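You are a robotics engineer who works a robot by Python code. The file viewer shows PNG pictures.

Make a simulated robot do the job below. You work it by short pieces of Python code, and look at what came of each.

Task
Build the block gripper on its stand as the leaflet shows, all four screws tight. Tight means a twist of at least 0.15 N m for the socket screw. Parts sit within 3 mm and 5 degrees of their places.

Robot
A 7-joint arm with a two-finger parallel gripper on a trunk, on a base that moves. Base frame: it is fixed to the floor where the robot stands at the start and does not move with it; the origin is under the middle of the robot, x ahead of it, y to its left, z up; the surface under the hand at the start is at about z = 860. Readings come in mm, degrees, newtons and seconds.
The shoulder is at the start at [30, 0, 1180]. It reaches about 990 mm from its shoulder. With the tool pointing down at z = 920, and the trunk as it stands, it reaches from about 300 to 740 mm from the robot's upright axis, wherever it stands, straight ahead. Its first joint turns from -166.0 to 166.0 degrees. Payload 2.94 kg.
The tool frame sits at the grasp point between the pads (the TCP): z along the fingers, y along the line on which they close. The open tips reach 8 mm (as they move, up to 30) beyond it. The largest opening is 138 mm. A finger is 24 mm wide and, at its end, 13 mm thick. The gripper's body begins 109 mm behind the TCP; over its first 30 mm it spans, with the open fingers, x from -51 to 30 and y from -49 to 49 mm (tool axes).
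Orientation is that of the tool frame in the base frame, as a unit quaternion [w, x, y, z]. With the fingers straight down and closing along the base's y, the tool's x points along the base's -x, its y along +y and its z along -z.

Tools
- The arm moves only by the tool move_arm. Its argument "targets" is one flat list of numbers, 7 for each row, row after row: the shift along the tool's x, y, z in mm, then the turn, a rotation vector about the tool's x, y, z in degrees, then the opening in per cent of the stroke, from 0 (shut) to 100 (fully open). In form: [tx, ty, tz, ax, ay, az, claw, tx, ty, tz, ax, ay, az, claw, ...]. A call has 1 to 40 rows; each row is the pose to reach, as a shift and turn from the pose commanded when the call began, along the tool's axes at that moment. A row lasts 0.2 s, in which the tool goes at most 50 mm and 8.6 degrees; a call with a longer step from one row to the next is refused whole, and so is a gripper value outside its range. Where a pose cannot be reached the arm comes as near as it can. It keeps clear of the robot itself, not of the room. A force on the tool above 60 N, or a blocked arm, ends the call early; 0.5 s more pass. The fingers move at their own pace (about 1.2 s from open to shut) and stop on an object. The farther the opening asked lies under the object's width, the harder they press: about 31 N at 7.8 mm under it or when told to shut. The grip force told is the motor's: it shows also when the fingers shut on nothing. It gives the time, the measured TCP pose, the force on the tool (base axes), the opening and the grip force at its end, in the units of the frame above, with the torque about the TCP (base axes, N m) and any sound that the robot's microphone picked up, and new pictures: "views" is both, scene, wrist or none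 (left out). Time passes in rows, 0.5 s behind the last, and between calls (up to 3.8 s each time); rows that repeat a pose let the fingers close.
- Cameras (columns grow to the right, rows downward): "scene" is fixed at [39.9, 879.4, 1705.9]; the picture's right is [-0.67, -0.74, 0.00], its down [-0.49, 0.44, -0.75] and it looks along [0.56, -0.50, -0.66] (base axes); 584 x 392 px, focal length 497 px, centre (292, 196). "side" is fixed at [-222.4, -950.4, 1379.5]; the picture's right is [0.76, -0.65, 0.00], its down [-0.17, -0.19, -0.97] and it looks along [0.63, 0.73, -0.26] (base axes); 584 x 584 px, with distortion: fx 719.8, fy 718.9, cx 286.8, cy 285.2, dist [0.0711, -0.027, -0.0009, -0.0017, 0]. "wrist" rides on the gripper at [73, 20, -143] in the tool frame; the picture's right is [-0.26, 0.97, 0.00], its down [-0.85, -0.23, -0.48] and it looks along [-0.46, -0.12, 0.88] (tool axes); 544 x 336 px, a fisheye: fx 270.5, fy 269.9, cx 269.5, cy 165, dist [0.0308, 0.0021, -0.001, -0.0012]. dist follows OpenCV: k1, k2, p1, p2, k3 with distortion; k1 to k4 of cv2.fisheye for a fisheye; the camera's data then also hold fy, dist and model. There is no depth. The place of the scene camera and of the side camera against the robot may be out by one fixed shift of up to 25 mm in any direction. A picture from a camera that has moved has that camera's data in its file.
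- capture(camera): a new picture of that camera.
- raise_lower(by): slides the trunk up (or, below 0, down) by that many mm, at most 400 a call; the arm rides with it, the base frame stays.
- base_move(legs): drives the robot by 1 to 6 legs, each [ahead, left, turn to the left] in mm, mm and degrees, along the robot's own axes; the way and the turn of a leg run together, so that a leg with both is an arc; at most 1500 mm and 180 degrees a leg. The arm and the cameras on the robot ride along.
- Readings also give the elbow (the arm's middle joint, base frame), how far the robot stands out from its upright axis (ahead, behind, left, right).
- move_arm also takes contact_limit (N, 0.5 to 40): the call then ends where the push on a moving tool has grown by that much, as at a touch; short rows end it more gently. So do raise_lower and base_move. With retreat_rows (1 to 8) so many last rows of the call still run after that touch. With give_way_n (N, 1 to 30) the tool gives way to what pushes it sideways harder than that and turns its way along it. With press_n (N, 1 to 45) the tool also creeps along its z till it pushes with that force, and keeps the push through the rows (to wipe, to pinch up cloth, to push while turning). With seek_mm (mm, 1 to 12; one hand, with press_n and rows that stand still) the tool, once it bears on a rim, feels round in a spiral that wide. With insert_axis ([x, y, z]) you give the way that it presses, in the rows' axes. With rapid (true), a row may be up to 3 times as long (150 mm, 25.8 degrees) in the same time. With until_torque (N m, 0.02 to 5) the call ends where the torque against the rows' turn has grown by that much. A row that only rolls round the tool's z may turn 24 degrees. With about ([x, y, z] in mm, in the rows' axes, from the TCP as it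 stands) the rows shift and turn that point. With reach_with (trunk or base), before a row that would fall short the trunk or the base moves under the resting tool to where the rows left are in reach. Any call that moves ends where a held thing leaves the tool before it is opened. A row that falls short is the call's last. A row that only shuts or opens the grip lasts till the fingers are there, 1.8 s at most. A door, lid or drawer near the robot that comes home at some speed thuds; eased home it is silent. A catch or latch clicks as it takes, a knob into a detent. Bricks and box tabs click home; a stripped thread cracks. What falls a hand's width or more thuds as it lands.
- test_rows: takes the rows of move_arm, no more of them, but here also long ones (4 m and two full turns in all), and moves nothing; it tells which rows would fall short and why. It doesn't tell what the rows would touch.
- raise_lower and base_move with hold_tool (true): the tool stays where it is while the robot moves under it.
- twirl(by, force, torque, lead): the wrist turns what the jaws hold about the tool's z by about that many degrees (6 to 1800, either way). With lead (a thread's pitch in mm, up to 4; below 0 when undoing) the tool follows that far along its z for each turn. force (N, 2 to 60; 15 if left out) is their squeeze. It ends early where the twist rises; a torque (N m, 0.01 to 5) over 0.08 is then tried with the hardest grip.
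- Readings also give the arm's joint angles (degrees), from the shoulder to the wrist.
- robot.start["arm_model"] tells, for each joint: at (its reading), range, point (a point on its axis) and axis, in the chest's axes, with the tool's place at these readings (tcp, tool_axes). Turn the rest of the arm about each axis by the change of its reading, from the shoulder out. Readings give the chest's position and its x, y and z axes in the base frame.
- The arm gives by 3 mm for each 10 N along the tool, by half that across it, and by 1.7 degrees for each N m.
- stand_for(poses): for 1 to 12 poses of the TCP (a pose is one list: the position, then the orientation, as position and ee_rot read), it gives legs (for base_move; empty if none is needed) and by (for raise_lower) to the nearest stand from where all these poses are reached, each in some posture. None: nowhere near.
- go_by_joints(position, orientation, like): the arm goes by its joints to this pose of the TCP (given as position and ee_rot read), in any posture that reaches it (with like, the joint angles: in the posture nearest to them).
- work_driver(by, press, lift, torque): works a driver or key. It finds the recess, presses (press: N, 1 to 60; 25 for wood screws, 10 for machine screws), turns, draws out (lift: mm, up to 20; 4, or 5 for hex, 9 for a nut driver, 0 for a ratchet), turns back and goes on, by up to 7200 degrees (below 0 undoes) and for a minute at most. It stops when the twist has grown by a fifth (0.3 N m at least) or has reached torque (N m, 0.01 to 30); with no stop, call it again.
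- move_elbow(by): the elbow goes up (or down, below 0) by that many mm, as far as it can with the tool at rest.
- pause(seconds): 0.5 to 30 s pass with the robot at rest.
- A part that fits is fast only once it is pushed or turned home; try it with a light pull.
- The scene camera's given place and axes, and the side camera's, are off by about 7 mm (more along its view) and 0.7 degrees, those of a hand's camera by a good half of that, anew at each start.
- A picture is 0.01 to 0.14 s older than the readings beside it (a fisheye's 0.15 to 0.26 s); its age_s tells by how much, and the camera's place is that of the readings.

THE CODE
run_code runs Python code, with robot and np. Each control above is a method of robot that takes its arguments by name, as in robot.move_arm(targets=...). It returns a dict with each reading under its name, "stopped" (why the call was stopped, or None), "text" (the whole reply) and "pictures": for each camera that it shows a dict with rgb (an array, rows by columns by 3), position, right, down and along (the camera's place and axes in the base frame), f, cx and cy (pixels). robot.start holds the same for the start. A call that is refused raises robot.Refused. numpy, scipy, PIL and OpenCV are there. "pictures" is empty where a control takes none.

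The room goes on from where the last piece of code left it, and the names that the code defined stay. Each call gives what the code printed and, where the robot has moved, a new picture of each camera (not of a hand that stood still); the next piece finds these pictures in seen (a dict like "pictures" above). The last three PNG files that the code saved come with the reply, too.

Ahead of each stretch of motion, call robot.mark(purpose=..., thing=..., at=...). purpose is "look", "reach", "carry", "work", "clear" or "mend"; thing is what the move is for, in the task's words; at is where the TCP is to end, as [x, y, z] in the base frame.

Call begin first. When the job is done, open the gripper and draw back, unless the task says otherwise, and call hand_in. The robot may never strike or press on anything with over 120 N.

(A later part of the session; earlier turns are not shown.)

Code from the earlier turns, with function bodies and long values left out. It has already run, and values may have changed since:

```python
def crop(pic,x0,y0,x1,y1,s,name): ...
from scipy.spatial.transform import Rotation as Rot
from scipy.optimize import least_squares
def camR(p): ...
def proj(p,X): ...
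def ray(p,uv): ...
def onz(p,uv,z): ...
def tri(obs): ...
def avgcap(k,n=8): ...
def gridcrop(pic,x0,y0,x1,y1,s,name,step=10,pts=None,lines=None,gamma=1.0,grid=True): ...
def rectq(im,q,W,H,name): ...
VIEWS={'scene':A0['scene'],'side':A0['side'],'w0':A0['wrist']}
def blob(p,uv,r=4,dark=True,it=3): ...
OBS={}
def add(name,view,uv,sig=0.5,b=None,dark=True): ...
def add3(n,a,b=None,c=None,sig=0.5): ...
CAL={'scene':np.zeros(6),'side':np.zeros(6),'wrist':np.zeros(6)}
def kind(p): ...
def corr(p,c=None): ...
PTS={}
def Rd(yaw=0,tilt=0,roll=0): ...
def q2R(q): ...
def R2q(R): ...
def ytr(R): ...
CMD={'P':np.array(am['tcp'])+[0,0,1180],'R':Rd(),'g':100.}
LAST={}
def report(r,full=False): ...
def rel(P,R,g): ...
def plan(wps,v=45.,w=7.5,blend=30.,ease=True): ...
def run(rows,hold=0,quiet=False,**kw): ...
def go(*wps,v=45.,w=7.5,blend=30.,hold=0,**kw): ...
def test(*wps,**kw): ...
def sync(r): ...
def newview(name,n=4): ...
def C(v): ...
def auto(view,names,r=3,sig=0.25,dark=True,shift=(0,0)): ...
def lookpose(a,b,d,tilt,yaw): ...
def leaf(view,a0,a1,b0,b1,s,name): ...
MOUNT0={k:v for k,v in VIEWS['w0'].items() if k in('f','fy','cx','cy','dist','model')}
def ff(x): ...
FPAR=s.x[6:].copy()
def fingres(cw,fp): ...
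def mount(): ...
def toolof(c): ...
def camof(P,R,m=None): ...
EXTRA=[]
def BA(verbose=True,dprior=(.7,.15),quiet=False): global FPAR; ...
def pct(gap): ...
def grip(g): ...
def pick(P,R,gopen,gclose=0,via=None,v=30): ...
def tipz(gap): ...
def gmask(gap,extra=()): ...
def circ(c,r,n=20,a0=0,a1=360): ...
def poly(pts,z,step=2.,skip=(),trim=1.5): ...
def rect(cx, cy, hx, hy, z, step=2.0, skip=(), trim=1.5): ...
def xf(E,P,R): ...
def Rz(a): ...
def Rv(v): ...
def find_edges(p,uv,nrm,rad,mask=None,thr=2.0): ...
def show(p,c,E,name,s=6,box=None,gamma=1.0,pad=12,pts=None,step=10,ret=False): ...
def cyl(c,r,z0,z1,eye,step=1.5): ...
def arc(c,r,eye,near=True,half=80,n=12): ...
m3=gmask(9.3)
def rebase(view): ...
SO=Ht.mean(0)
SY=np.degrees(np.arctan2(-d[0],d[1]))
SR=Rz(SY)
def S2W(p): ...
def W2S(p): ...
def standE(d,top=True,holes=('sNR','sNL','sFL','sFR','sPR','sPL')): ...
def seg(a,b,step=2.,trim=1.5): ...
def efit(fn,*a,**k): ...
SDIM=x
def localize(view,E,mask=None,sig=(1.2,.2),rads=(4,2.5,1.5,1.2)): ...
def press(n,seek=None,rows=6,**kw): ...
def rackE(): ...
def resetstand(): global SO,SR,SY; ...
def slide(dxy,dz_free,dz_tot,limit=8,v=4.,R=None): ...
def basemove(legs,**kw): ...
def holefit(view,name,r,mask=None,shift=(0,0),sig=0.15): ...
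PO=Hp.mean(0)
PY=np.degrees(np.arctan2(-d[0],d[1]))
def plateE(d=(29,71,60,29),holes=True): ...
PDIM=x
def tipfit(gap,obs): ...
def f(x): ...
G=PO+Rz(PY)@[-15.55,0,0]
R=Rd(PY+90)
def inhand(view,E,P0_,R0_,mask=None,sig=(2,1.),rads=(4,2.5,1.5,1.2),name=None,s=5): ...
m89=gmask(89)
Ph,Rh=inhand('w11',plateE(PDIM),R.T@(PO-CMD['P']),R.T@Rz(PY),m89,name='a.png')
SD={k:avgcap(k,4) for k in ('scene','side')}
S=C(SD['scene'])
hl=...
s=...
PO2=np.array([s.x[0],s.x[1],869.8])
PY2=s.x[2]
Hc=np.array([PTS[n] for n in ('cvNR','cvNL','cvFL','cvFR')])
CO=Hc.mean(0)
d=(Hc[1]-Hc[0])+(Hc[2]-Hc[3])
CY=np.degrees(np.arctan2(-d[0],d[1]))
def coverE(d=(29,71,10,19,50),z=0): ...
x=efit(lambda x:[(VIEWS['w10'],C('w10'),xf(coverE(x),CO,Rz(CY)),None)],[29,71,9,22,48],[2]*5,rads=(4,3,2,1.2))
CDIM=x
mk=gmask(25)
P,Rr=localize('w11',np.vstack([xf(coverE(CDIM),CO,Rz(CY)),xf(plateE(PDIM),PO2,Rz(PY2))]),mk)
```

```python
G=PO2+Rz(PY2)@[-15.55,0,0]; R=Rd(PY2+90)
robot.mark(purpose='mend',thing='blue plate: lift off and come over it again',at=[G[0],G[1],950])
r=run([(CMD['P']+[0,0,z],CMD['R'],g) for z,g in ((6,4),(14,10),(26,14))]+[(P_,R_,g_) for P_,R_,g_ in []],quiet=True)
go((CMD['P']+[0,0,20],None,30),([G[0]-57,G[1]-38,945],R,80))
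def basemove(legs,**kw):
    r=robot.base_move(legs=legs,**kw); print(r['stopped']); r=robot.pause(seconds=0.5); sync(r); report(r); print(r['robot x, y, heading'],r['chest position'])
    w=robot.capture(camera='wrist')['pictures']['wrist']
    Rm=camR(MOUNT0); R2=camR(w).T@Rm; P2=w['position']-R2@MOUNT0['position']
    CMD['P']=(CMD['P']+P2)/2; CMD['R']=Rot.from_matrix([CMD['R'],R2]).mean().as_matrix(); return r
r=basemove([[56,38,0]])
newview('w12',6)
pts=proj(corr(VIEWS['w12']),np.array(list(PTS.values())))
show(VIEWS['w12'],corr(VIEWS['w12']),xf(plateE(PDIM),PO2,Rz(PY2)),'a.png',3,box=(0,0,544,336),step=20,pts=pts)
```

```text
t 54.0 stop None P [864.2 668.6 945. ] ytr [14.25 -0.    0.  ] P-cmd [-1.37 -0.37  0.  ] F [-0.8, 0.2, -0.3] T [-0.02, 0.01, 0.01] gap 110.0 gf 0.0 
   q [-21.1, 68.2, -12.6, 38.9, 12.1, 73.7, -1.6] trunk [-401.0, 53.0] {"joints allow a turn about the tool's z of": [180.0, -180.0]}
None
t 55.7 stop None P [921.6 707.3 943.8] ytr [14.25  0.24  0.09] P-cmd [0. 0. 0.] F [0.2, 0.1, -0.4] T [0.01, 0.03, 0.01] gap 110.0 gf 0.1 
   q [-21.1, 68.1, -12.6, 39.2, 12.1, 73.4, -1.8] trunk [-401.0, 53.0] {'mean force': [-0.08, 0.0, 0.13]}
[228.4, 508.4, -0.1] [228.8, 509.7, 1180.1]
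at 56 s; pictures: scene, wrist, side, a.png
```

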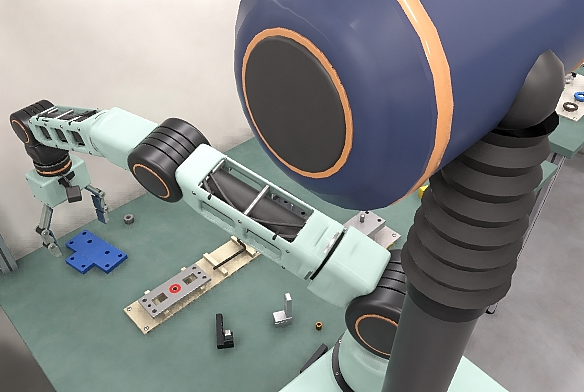

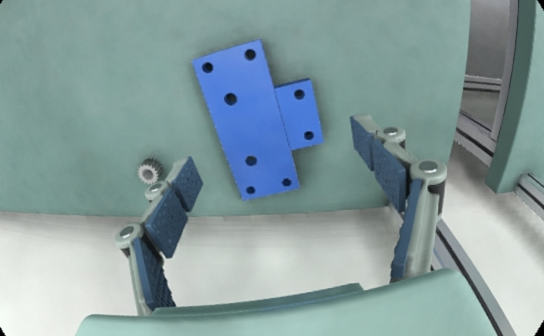

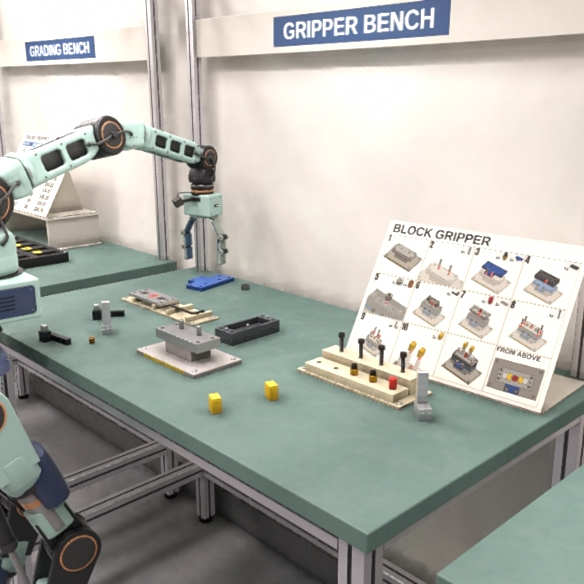

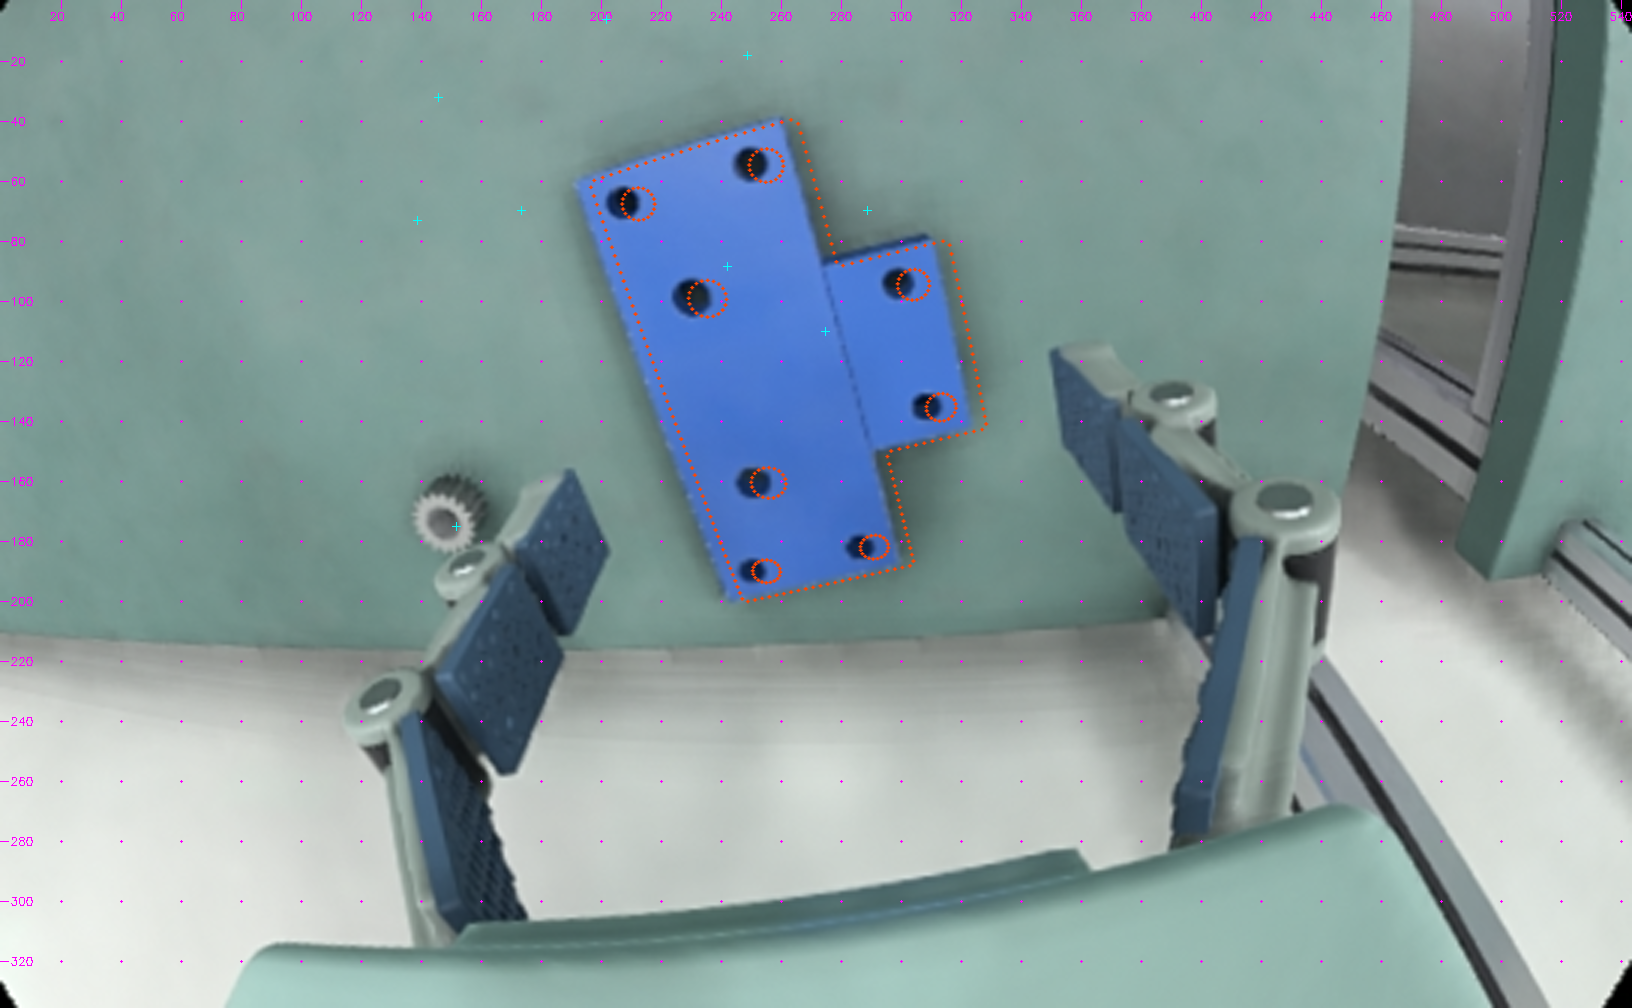

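```python
src_note='BA with per-view lag'
def BA(verbose=True,dprior=(.7,.17),quiet=False):
    global FPAR
    names=[n for n in OBS if len(OBS[n])>=2]
    X0=np.array([PTS[n] if n in PTS else tri([(C(v),o[0]) for v,o in OBS[n].items()])[0] for n in names])
    byv={}
    for i,n in enumerate(names):
        for v,(uv,s) in OBS[n].items(): byv.setdefault(v,[]).append((i,uv,s))
    byv={v:(np.array([a[0] for a in l]),np.array([a[1] for a in l]),np.array([a[2] for a in l])) for v,l in byv.items()}
    ks=['scene','side','wrist']; wv=[v for v in byv if kind(VIEWS[v])=='wrist']; o=22+6*len(wv)
    Wm=[]
    for v in wv:
        Sg=np.diag(np.repeat(dprior,3)**2); l=camR(VIEWS[v])@np.array(VIEWS[v].get('lag',(0,0,0)),float); Sg[:3,:3]+=np.outer(l,l); Wm.append(np.linalg.cholesky(np.linalg.inv(Sg)).T)
    Wm=np.array(Wm)
    def f(x,ret=False):
        cal={k:x[6*i:6*i+6] for i,k in enumerate(ks)}; dv=x[22:o].reshape(-1,6); X=x[o:].reshape(-1,3); r=[]; out={}
        for v,(idx,uv,s) in byv.items():
            c=cal[kind(VIEWS[v])]
            if v in wv: c=c+dv[wv.index(v)]
            e=proj(corr(VIEWS[v],c),X[idx])-uv; out[v]=e; r.append((e/s[:,None]).ravel())
        r+= [cal['scene']/[15,15,15,.6,.6,.6],cal['side']/[15,15,15,.6,.6,.6],cal['wrist']/[3,3,3,.35,.35,.35],np.einsum('vij,vj->vi',Wm,dv).ravel(),fingres(cal['wrist'],x[18:22])]
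        dX=dict(zip(names,X))
        for g in EXTRA: r.append(np.atleast_1d(g(dX)))
        return out if ret else np.concatenate(r)
    x0=np.concatenate([CAL[k] for k in ks]+[FPAR]+[VIEWS[v].get('dv',np.zeros(6)) for v in wv]+[X0.ravel()])
    s=least_squares(f,x0,loss='soft_l1',f_scale=2.0,x_scale='jac',ftol=1e-7)
    for i,k in enumerate(ks): CAL[k]=s.x[6*i:6*i+6].copy()
    FPAR=s.x[18:22].copy()
    for i,v in enumerate(wv): VIEWS[v]['dv']=s.x[22+6*i:28+6*i].copy()
    for n,x in zip(names,s.x[o:].reshape(-1,3)): PTS[n]=x
    out=f(s.x,True); sd=np.sqrt(np.diag(np.linalg.inv(s.jac.T@s.jac)))
    print('wrist',CAL['wrist'],'sd',sd[12:18],'F',FPAR,'mount',mount()['position'])
    for v in out:
        e=np.linalg.norm(out[v],axis=1); ex=''
        if 'dv' in VIEWS[v]: ex='dv world %s %s'%(VIEWS[v]['dv'][:3]@camR(VIEWS[v]),VIEWS[v]['dv'][3:])
        if not quiet or v==wv[-1]: print(v,len(e),'rms %.2f'%np.sqrt((e**2).mean()),[(names[byv[v][0][i]],round(float(e[i]),1)) for i in np.where(e>1.0)[0]],ex)
    if verbose:
        for n in (names if verbose is True else verbose): print(n,PTS[n].round(1),end=' | ')
        print()
VIEWS['w1']['lag']=(8,9,0); VIEWS['w10']['lag']=(0,12,0); VIEWS['w6']['lag']=(0,0,2); VIEWS['w3']['lag']=(1,-1.5,.5)
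for n,(a,b) in hl.items():
    add('q'+n,'scene',a,0.3); PTS['q'+n]=PO2+Rz(PY2)@[*b,0]; holefit('w12','q'+n,5.3 if n[0]=='P' else 4.4,None,(-5,-.3))
for n,uv in dict(qFL=(228.6,277),qNL=(218.9,275),qPL=(218.9,278.8),qPR=(205.2,283)).items(): add(n,'side',uv,0.4)
for n,uv,r_ in (('qFL',(164.3,244.8),4.4),('qTR',(278.7,237),4.4),('qTL',(249.4,259),4.4)): add(n,'w11',uv,0.3)
holefit('w11','cvNL',4.5,None,(-1,-6.6)); holefit('w11','cvFL',4.5,None,(-.5,-7)); add('pinion','w11',(92.4,150.3),.4); add('pinion','w12',(147,174),.4); add('ktNL','w11',(513,78.5),.5)
add('ktFL','w11',(442.7,127.3),.4); add('ktFL','w10',(405.3,107),.4); add('ktFL','scene',(122.8,309),.5)
EXTRA.append(lambda X:np.array([X[n][2]-X['plFR'][2] for n in ('qNR','qFL','qNL','qPR','qPL','qTR','qTL')]+[(X['ktFL'][2]-X['ktNL'][2])/2])/0.1)
EXTRA.append(lambda X:np.array([np.linalg.norm(X[a]-X[b])-L for a,b,L in (('sNL','sNR',122),('sFL','sFR',122),('plNL','plNR',122),('qNL','qNR',122),('cvNL','cvNR',122))])/0.15)
BA(['sPL','pinion','plFR','cvC','ktNL','rkNL','pin2','fit1','fit2','hshaft','bush']); resetstand()
P,Rr=toolof(C('w12')); print('tool',P,ytr(Rr),'cmd',CMD['P'])
```

```text
efit n=28 med|e|=0.11 x [0.22 0.26 4.26] sd [0.23 0.21 0.15]
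efit n=28 med|e|=0.10 x [0.51 0.22 4.31] sd [0.21 0.18 0.14]
efit n=28 med|e|=0.08 x [0.33 0.02 5.17] sd [0.19 0.18 0.13]
efit n=28 med|e|=0.12 x [ 0.01 -0.23  5.24] sd [0.16 0.18 0.12]
efit n=28 med|e|=0.07 x [-0.06 -0.17  4.39] sd [0.15 0.14 0.1 ]
efit n=28 med|e|=0.05 x [0.18 0.13 4.16] sd [0.16 0.15 0.11]
efit n=28 med|e|=0.08 x [-0.01 -0.08  4.26] sd [0.15 0.15 0.11]
efit n=28 med|e|=0.09 x [ 0.1  -0.24  4.47] sd [0.18 0.15 0.11]
efit n=28 med|e|=0.07 x [ 0.27 -0.38  4.51] sd [0.14 0.14 0.1 ]
wrist [-0.73 -2.45 -2.87 -0.04 -0.38 -0.19] sd [0.35 0.58 0.88 0.14 0.1  0.06] F [ 8.15 28.98 12.08  0.32] mount [  76.18   20.62 -144.56]
scene 69 rms 0.21 [] 
side 64 rms 0.30 [] 
w0 38 rms 0.40 [('pad1', 1.0)] dv world [-0.29 -0.37 -0.29] [ 0.01 -0.15  0.04]
w1 32 rms 0.21 [] dv world [ 0.59  0.45 -0.14] [-0.02 -0.09 -0.02]
w3 14 rms 0.08 [] dv world [ 0.3   0.32 -0.4 ] [ 0.02 -0.03  0.02]
w2 19 rms 0.18 [] dv world [ 0.56 -0.3   0.6 ] [-0.12 -0.09  0.11]
w6 12 rms 0.24 [] dv world [-0.47  0.44  0.2 ] [0.05 0.13 0.03]
w10 13 rms 0.11 [] dv world [-0.59 -4.56 -0.76] [ 0.1   0.12 -0.01]
w11 8 rms 0.17 [] dv world [0.48 0.4  1.15] [-0.12 -0.   -0.02]
w12 8 rms 0.12 [] dv world [-0.16 -0.11 -0.12] [ 0.04  0.04 -0.02]
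sPL [558.3 263.  913.7] | pinion [969.2 582.5 872.3] | plFR [869.8 589.5 870.2] | cvC [699.9 616.9 883.2] | ktNL [659.4 713.1 862.2] | rkNL [673.3  32.8 862.2] | pin2 [703.  -46.3 901.5] | fit1 [705.1 -91.4 899.1] | fit2 [ 707.2 -136.2  899.1] | hshaft [731.2 264.4 885.2] | bush [446.3 447.9 871.4] | 
[551.63 232.65 913.65] 2.642335415074152
tool [921.76 706.68 944.3 ] [14.34  0.12  0.08] cmd [921.81 706.99 944.14]
at 56 s; pictures: none, as the robot has not moved
```

```python
def fit2d(names,loc):
    X=np.array([PTS[n] for n in names]); L=np.array(loc,float)
    s=least_squares(lambda x:(x[:2]+L@Rz(x[2])[:2,:2].T-X[:,:2]).ravel(),[*X.mean(0)[:2],-70]); return np.array([s.x[0],s.x[1],X[:,2].mean()]),s.x[2]
PO2,PY2=fit2d(['q'+n for n in hl],[b for a,b in hl.values()]); print(PO2,PY2)
CMD['P']=P; CMD['R']=Rr
G=PO2+Rz(PY2)@[-15.55,0,0]; R=Rd(PY2+90)
robot.mark(purpose='reach',thing='blue plate',at=[G[0],G[1],885.5])
r=go(([G[0],G[1],910],R,pct(99)),([G[0],G[1],885.5],R,pct(97)),v=18,blend=10,hold=2)
newview('w13',4); SD={k:avgcap(k,4) for k in ('scene','side')}
Ph,Rh=inhand('w13',plateE(PDIM),R.T@(PO2-CMD['P']),R.T@Rz(PY2),gmask(97),name='a.png'); print(Ph,Rh,'tips',tipz(r['finger_gap']))
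gridcrop(SD['side'],170,240,260,300,13,'b.png',step=10,gamma=.8)
gridcrop(SD['scene'],40,200,150,290,10,'c.png',step=10,gamma=.8)
```

```text
[925.64 687.53 870.15] -75.83949389089113
t 57.5 stop None P [922.2 703.5 886.3] ytr [14.36 -0.    0.  ] P-cmd [0.37 0.89 0.8 ] F [0.1, 0.9, -0.1] T [0.0, -0.03, 0.01] gap 97.5 gf 0.2 
   q [-20.7, 72.6, -11.9, 39.8, 12.2, 68.4, -2.2] trunk [-401.0, 53.0] {'mean force': [0.04, -0.1, -0.45], "joints allow a turn about the tool's z of": [180.0, -180.0]}
efit n=330 med|e|=0.16 x [-0.26 -0.36  0.84  0.27 -0.07  0.25] sd [0.08 0.06 0.18 0.23 0.14 0.06]
[ -0.26 -15.91  16.19] [[ 0. -1.  0.]
 [-1. -0.  0.]
 [-0. -0. -1.]] tips 23.44311336676033
at 58 s; pictures: scene, wrist, side, a.png, b.png, c.png
```

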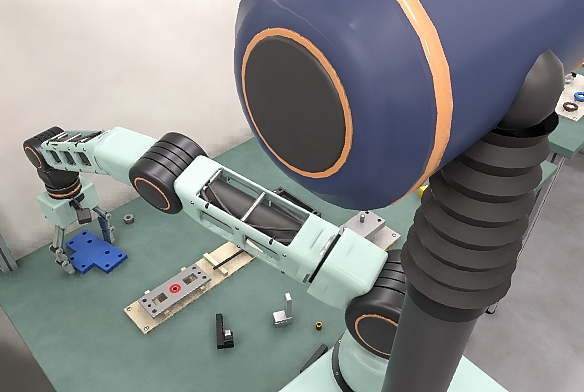

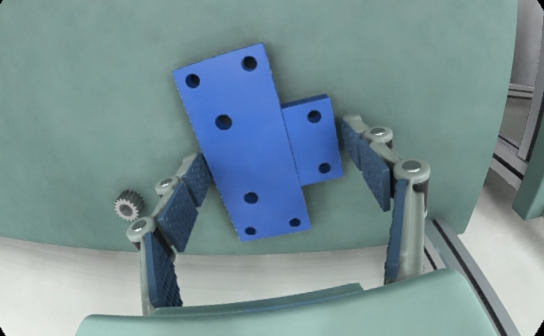

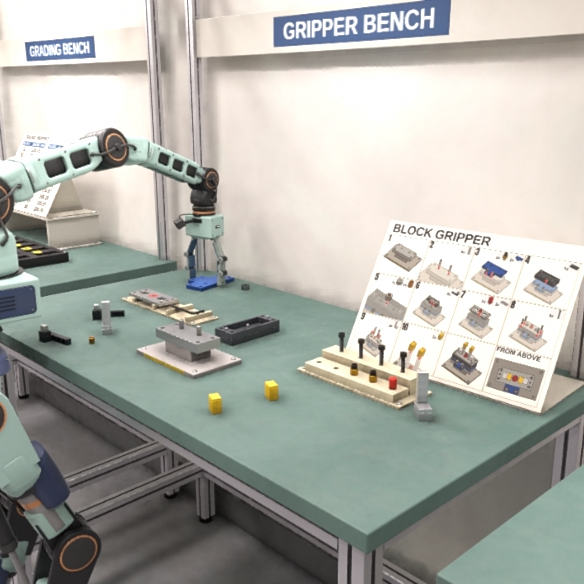

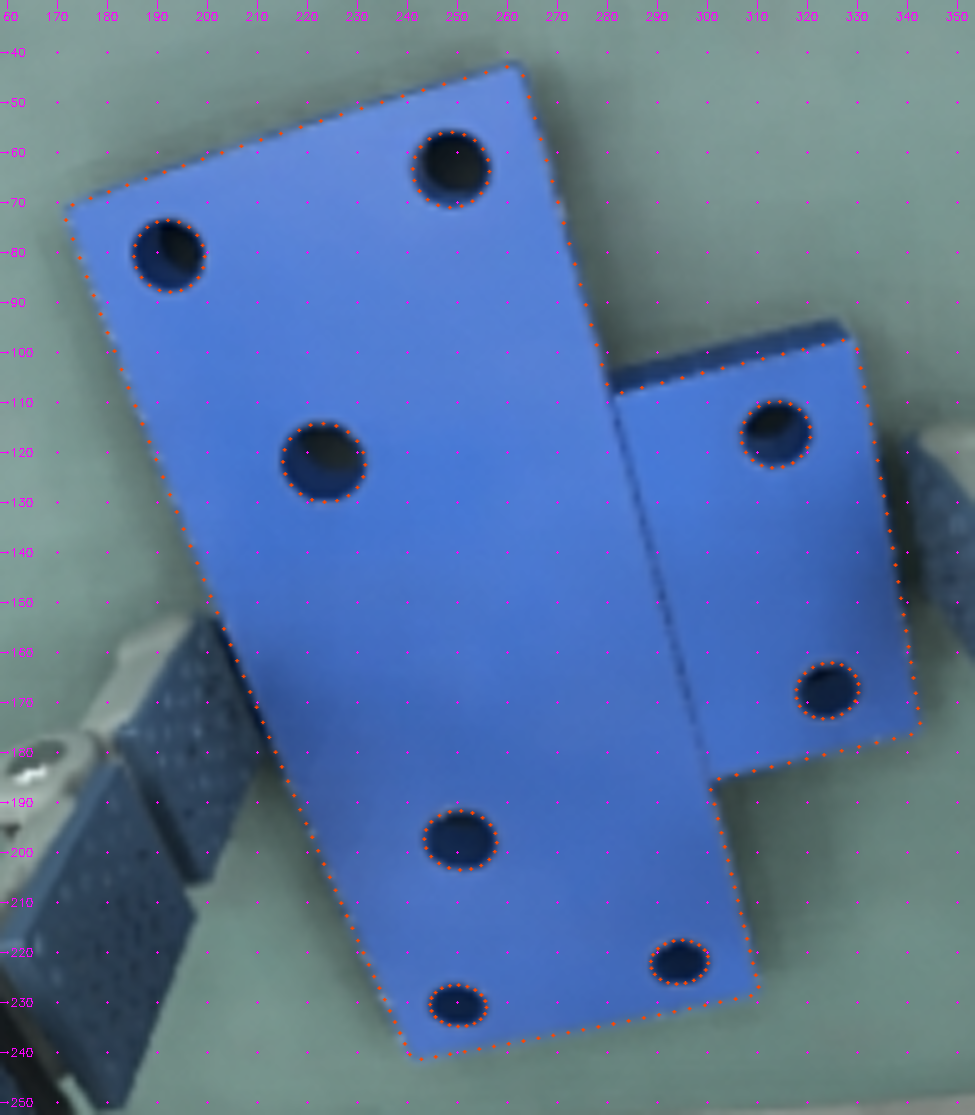

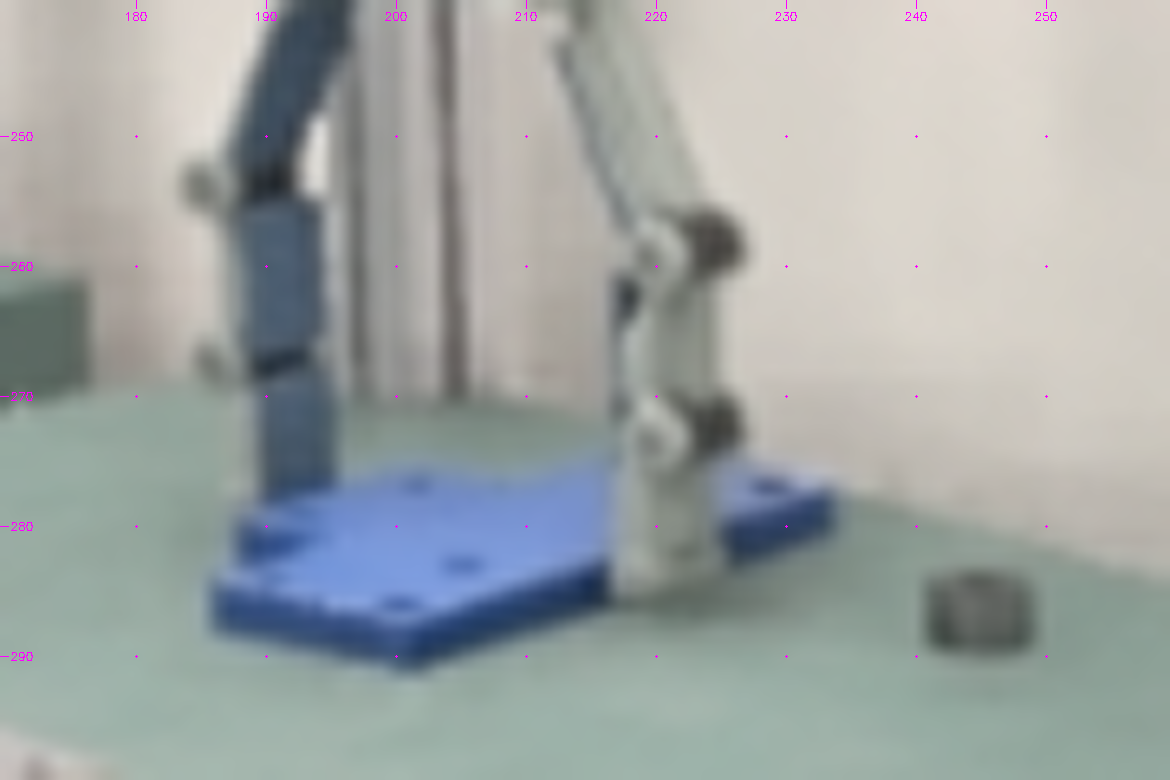

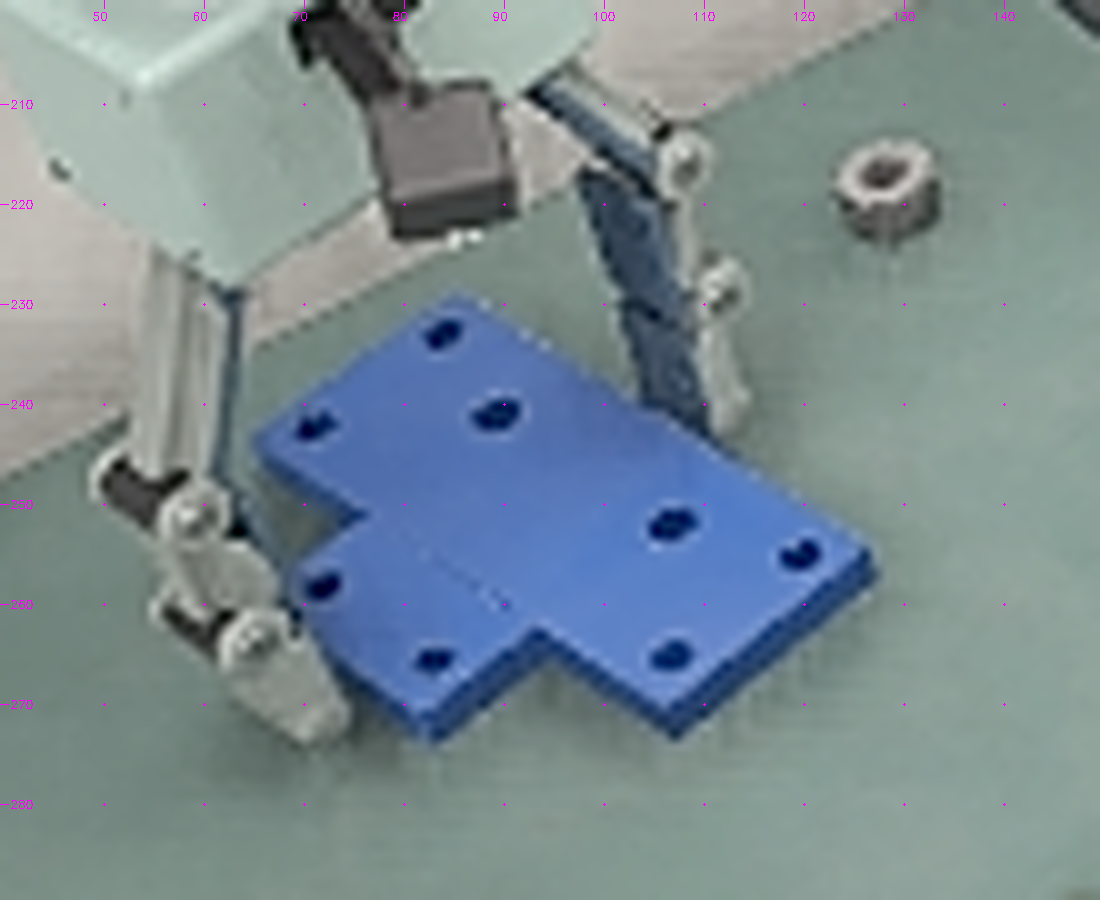

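```python
p=CMD['P']+[0,0,-1.3]+R@[0,-0.35,0]
r=run([(p,R,pct(93.5)),(p,R,pct(90)),(p,R,pct(85.5)),(p,R,pct(85.5)),(p,R,pct(85.5))])
newview('w14',4)
Ph,Rh=inhand('w14',plateE(PDIM),Ph,Rh,gmask(88),name='a.png'); print(Ph,Rh)
```

```text
t 59.0 stop None P [923.1 703.5 885.1] ytr [14.36 -0.    0.  ] P-cmd [1.18 1.23 0.9 ] F [-0.9, -0.8, 0.4] T [-0.03, -0.01, -0.03] gap 89.4 gf 14.9 
   q [-20.6, 72.8, -11.9, 39.5, 12.2, 68.5, -2.3] trunk [-401.0, 53.0] {'mean force': [0.15, 0.21, 0.02], "joints allow a turn about the tool's z of": [180.0, -180.0]}
efit n=309 med|e|=0.17 x [ 0.39  0.4  -1.21  0.04 -0.12 -0.06] sd [0.08 0.06 0.19 0.24 0.15 0.06]
[  0.13 -15.51  14.98] [[ 0.   -1.    0.  ]
 [-1.   -0.    0.01]
 [-0.01 -0.   -1.  ]]
at 59 s; pictures: scene, wrist, side, a.png
```

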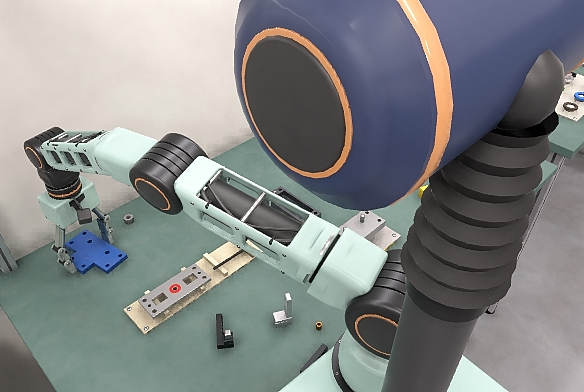

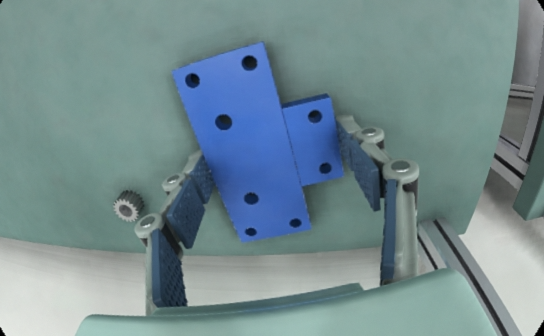

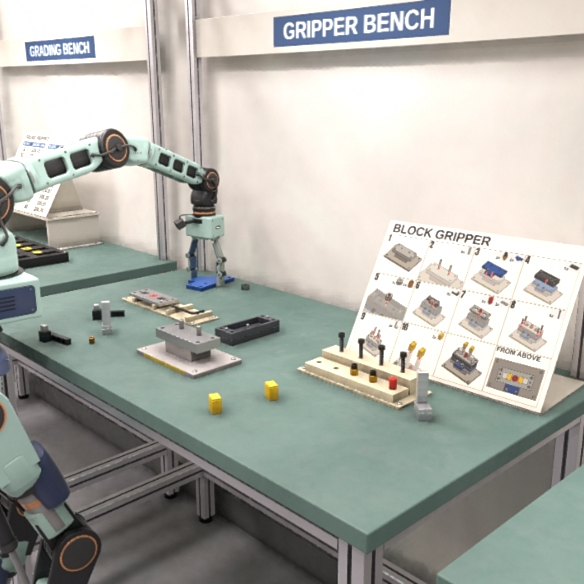

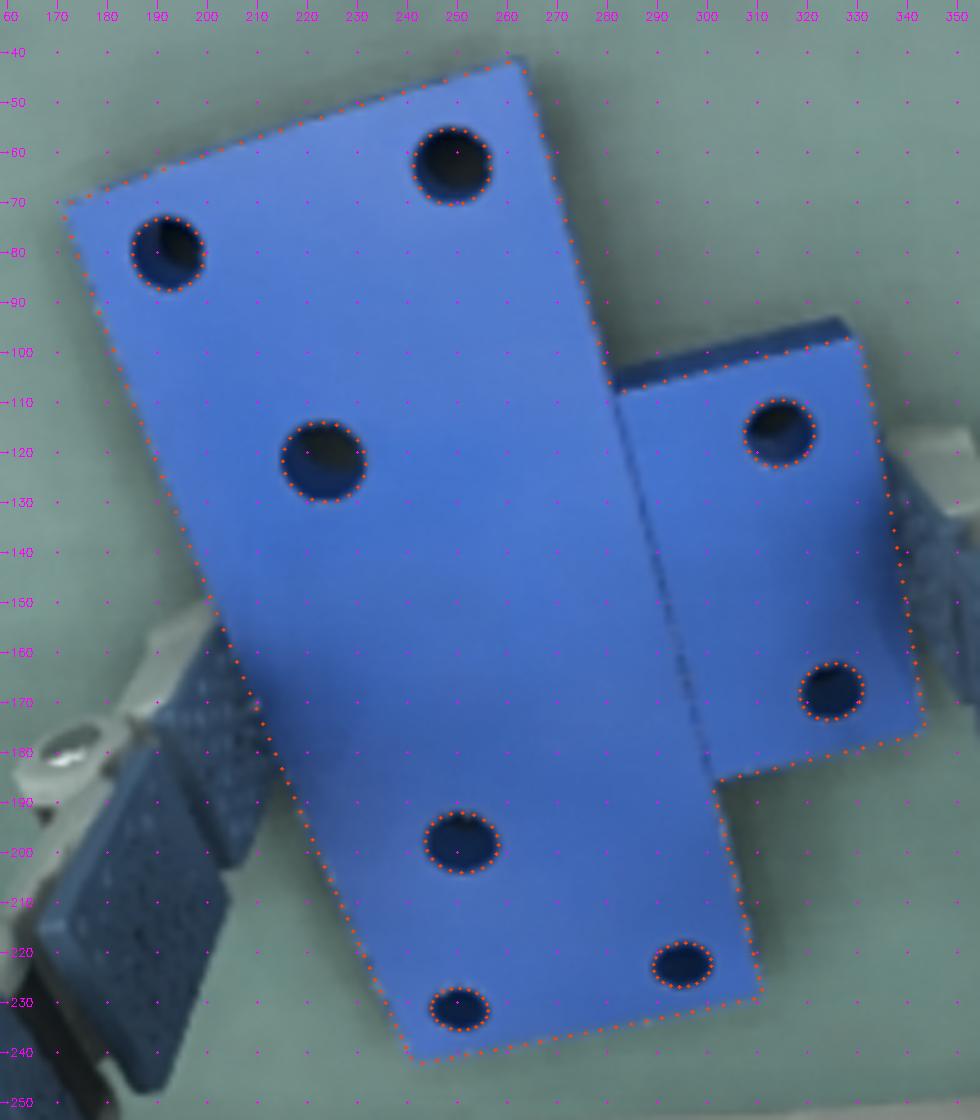

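```python
g=CMD['g']; Tp=S2W([-15.5,0,0])
robot.mark(purpose='carry',thing='blue plate onto the pins',at=[Tp[0],Tp[1],941])
r=go((CMD['P']+[0,0,20],None,g),v=12,hold=2)
newview('w15',2); Ph2,Rh2=inhand('w15',plateE(PDIM),Ph,Rh,gmask(88)); print(Ph2-Ph)
if np.abs(Ph2-Ph).max()<1 and r['finger_gap']>87:
    go((CMD['P']+[-15,-5,50],None,g),([Tp[0]+58,Tp[1]+305,1005],Rd(SY+90),g),v=40)
    r=basemove([[-58,-305,0]])
    go(([Tp[0],Tp[1],962],Rd(SY+90),g),v=20,hold=2)
    newview('w16',4)
    Ph,Rh=inhand('w16',plateE(PDIM),Ph,Rh,gmask(88)); print(Ph,Rh)
    show(VIEWS['w16'],corr(VIEWS['w16']),standE(SDIM),'a.png',4)
```

```text
t 60.3 stop None P [921.  703.1 904.3] ytr [14.36 -0.    0.  ] P-cmd [-0.92  0.83  0.1 ] F [0.7, 0.3, -3.2] T [-0.05, 0.01, 0.0] gap 89.4 gf 14.1 
   q [-20.6, 71.1, -11.9, 40.0, 12.0, 69.8, -2.3] trunk [-401.0, 53.0] {'mean force': [0.13, 0.2, -2.73], "joints allow a turn about the tool's z of": [180.0, -180.0]}
efit n=309 med|e|=0.17 x [ 0.08  0.07 -0.16  0.11  0.07  0.03] sd [0.09 0.07 0.19 0.24 0.14 0.06]
[ 0.08  0.07 -0.16]
t 63.5 stop None P [ 593.   538.  1005.1] ytr [92.59 -0.25 -0.24] P-cmd [-1.15  1.06  0.1 ] F [-1.2, -0.1, -2.7] T [0.04, 0.01, 0.0] gap 89.4 gf 14.7 
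   q [-2.1, 9.0, 3.5, 132.6, -1.2, 38.2, -86.4] trunk [-401.0, 53.0] {"joints allow a turn about the tool's z of": [270.0, -90.0]}
None
t 67.3 stop None P [ 534.9  229.8 1005.4] ytr [92.27 -0.16  0.  ] P-cmd [0. 0. 0.] F [-0.3, 0.2, -3.0] T [-0.01, 0.0, -0.01] gap 89.4 gf 14.3 
   q [-2.2, 9.1, 3.4, 132.4, -1.2, 38.3, -86.2] trunk [-401.0, 53.0] {'mean force': [-0.26, -0.06, -3.13]}
[169.5, 204.7, -0.5] [170.7, 200.1, 1180.4]
t 69.0 stop None P [537.6 231.7 962.7] ytr [93.   -0.17 -0.32] P-cmd [ 1.45 -0.24  0.7 ] F [0.0, 0.1, -3.2] T [-0.01, 0.02, 0.04] gap 89.4 gf 14.4 
   q [-2.6, 15.5, 3.5, 133.9, -2.3, 30.6, -85.3] trunk [-401.0, 53.0] {'mean force': [0.16, 0.07, -3.35], "joints allow a turn about the tool's z of": [320.0, -150.0]}
efit n=307 med|e|=0.20 x [ 0.25  0.12 -0.37 -0.08  0.12  0.07] sd [0.1  0.07 0.22 0.25 0.17 0.07]
[  0.38 -15.39  14.61] [[ 0. -1.  0.]
 [-1. -0.  0.]
 [-0. -0. -1.]]
at 69 s; pictures: scene, wrist, side, a.png
```

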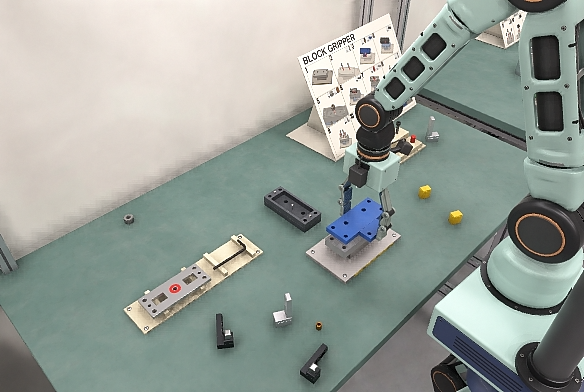

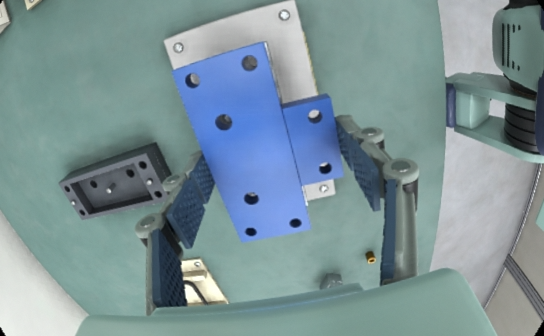

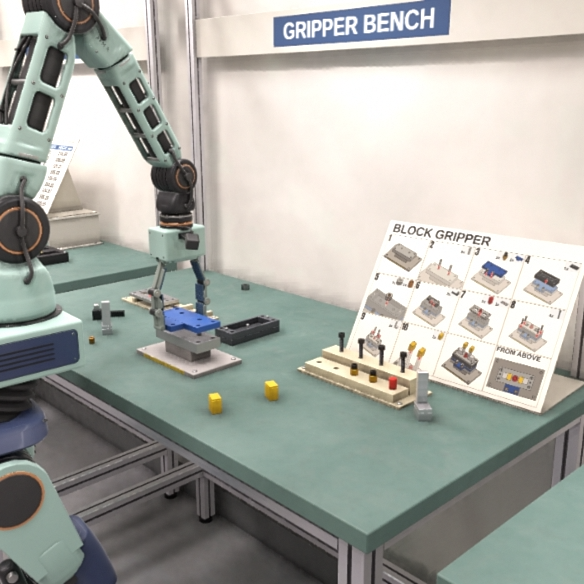

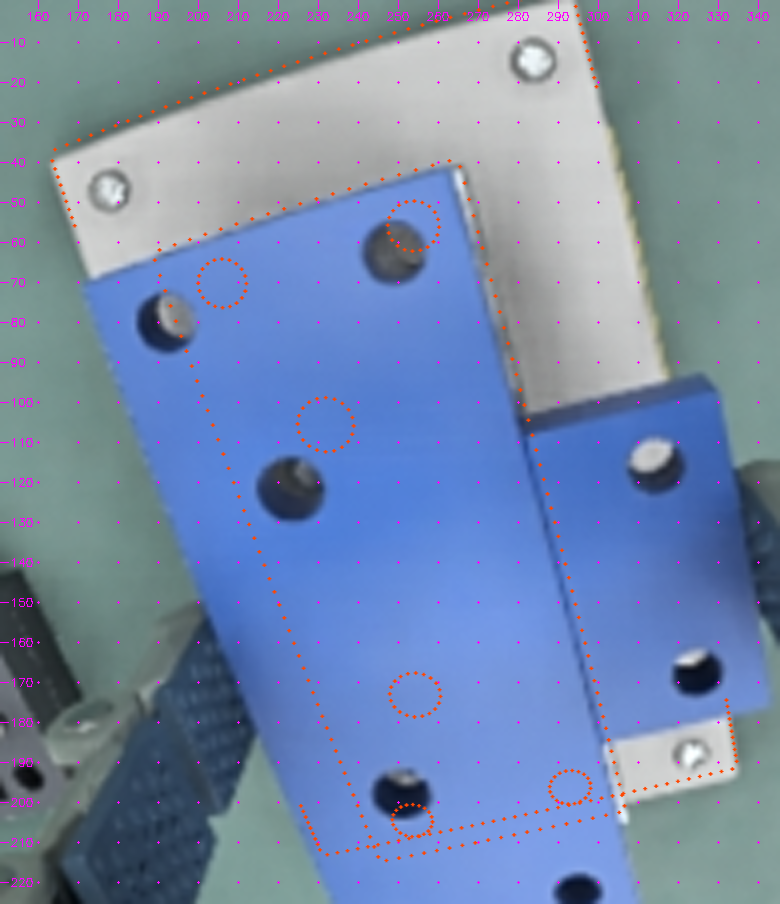

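```python
for v,hs in (('w3',None),('w4',('sNR','sNL','sFR','sPR')),('w8',('sNR','sNL','sFL','sFR')),('w9b',('sNR','sNL','sFL'))):
    localize(v,standE(SDIM,holes=hs) if hs else standE(SDIM),m3)
def boltsE(d): return np.vstack([circ([sx*d[0],sy*d[1],d[2]],d[3],16) for sx in(-1,1) for sy in(-1,1)])
def vis(E,cam,boxes):
    """drop stand-frame edge points hidden by stand-frame boxes (lo,hi)"""
    o=W2S(cam['position']); d=E[:,:3]-o; keep=np.ones(len(E),bool)
    for lo,hi in boxes:
        t0=(np.array(lo)-o)/d; t1=(np.array(hi)-o)/d; a=np.minimum(t0,t1).max(1); b=np.maximum(t0,t1).min(1); keep&=~((a<b)&(a<0.995)&(b>0))
    return E[keep]
TOPBOX=[((-31,-73,-20),(31,73,0))]
Eb=boltsE([48,88,-46,4.5])
def fb(x): return [(VIEWS[v],VIEWS[v]['cam'],xf(boltsE(x)[np.repeat([k in ks for k in range(4)],16)],SO,SR),m3) for v,ks in (('w3',(0,1,3)),('w4',(0,1,3)),('w8',(0,1)),('w9b',(0,1)))]
BD=efit(fb,[48,88,-46.5,4.5],[2,2,.5,1])
def baseE():
    return np.vstack([rect(0,0,SDIM[2],SDIM[3],SDIM[4],3,skip=(0,)),seg([-SDIM[2],-99,SDIM[4]],[-SDIM[2],-78,SDIM[4]]),seg([-SDIM[2],99,SDIM[4]],[-SDIM[2],78,SDIM[4]]),boltsE(BD)])
pb=[((-31,-73,20),(31,73,35)),((-62,-31,20),(-29,31,35))]
E=xf(vis(baseE(),corr(VIEWS['w16']),TOPBOX+pb),SO,SR)
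P,Rr=localize('w16',E,gmask(88))
show(VIEWS['w16'],VIEWS['w16']['cam'],E,'a.png',5)
def part_in_stand(P,R,Ph,Rh):
    p=W2S(P+R@Ph); Rs=SR.T@R@Rh; rv=np.degrees(Rot.from_matrix(Rs).as_rotvec()); print('part in stand',p,'rot',rv); return p,Rs
p_,Rs=part_in_stand(P,Rr,Ph,Rh)
SD={k:avgcap(k,4) for k in ('scene','side')}
Ew=xf(np.vstack([plateE(PDIM),circ([8,30,-12],5.3),circ([8,-30,-12],5.3)]),P+Rr@Ph,Rr@Rh)
show(SD['scene'],C(SD['scene']),Ew,'b.png',12); show(SD['side'],C(SD['side']),Ew,'c.png',12)
```

```text
efit n=315 med|e|=0.09 x [ 0.35  0.31 -0.63 -0.07  0.03 -0.02] sd [0.16 0.17 0.2  0.08 0.1  0.05]
w3 tool [559.89 262.12 986.13] ytr [ 2.88  0.   -0.1 ] in stand [ 9.6  29.06 72.48] est-cmd [ 2.69 -1.28  1.13]
efit n=301 med|e|=0.13 x [ 0.94 -0.76 -0.67  0.14  0.12  0.14] sd [0.14 0.17 0.19 0.09 0.11 0.05]
w4 tool [555.28 263.   966.5 ] ytr [ 2.94 -0.03 -0.02] in stand [ 5.04 30.15 52.85] est-cmd [ 1.08 -0.3  -1.3 ]
efit n=265 med|e|=0.11 x [ 1.5  -0.67 -1.95 -0.04  0.21  0.03] sd [0.16 0.18 0.18 0.09 0.13 0.05]
w8 tool [561.5  202.79 969.08] ytr [ 2.91  0.17 -0.17] in stand [  8.48 -30.28  55.43] est-cmd [ 0.93 -0.18 -0.92]
efit n=270 med|e|=0.10 x [ 0.29  0.54 -1.19  0.09  0.17  0.02] sd [0.1  0.14 0.14 0.08 0.11 0.05]
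w9b tool [561.16 203.55 948.99] ytr [ 2.94  0.24 -0.08] in stand [  8.17 -29.51  35.34] est-cmd [ 0.33  0.19 -0.16]
efit n=160 med|e|=0.13 x [ 47.96  88.05 -45.68   5.1 ] sd [0.08 0.13 0.35 0.06]
efit n=112 med|e|=0.09 x [-0.04 -2.1  -1.43 -0.01  0.01  0.03] sd [0.34 0.3  0.28 0.15 0.18 0.07]
w16 tool [536.79 230.7  961.77] ytr [92.9  -0.27 -0.06] in stand [-14.91  -1.26  48.12] est-cmd [ 0.64 -1.23 -0.23]
part in stand [ 0.5  -1.64 33.53] rot [-0.2  -0.3  -0.02]
at 69 s; pictures: a.png, b.png, c.png
```

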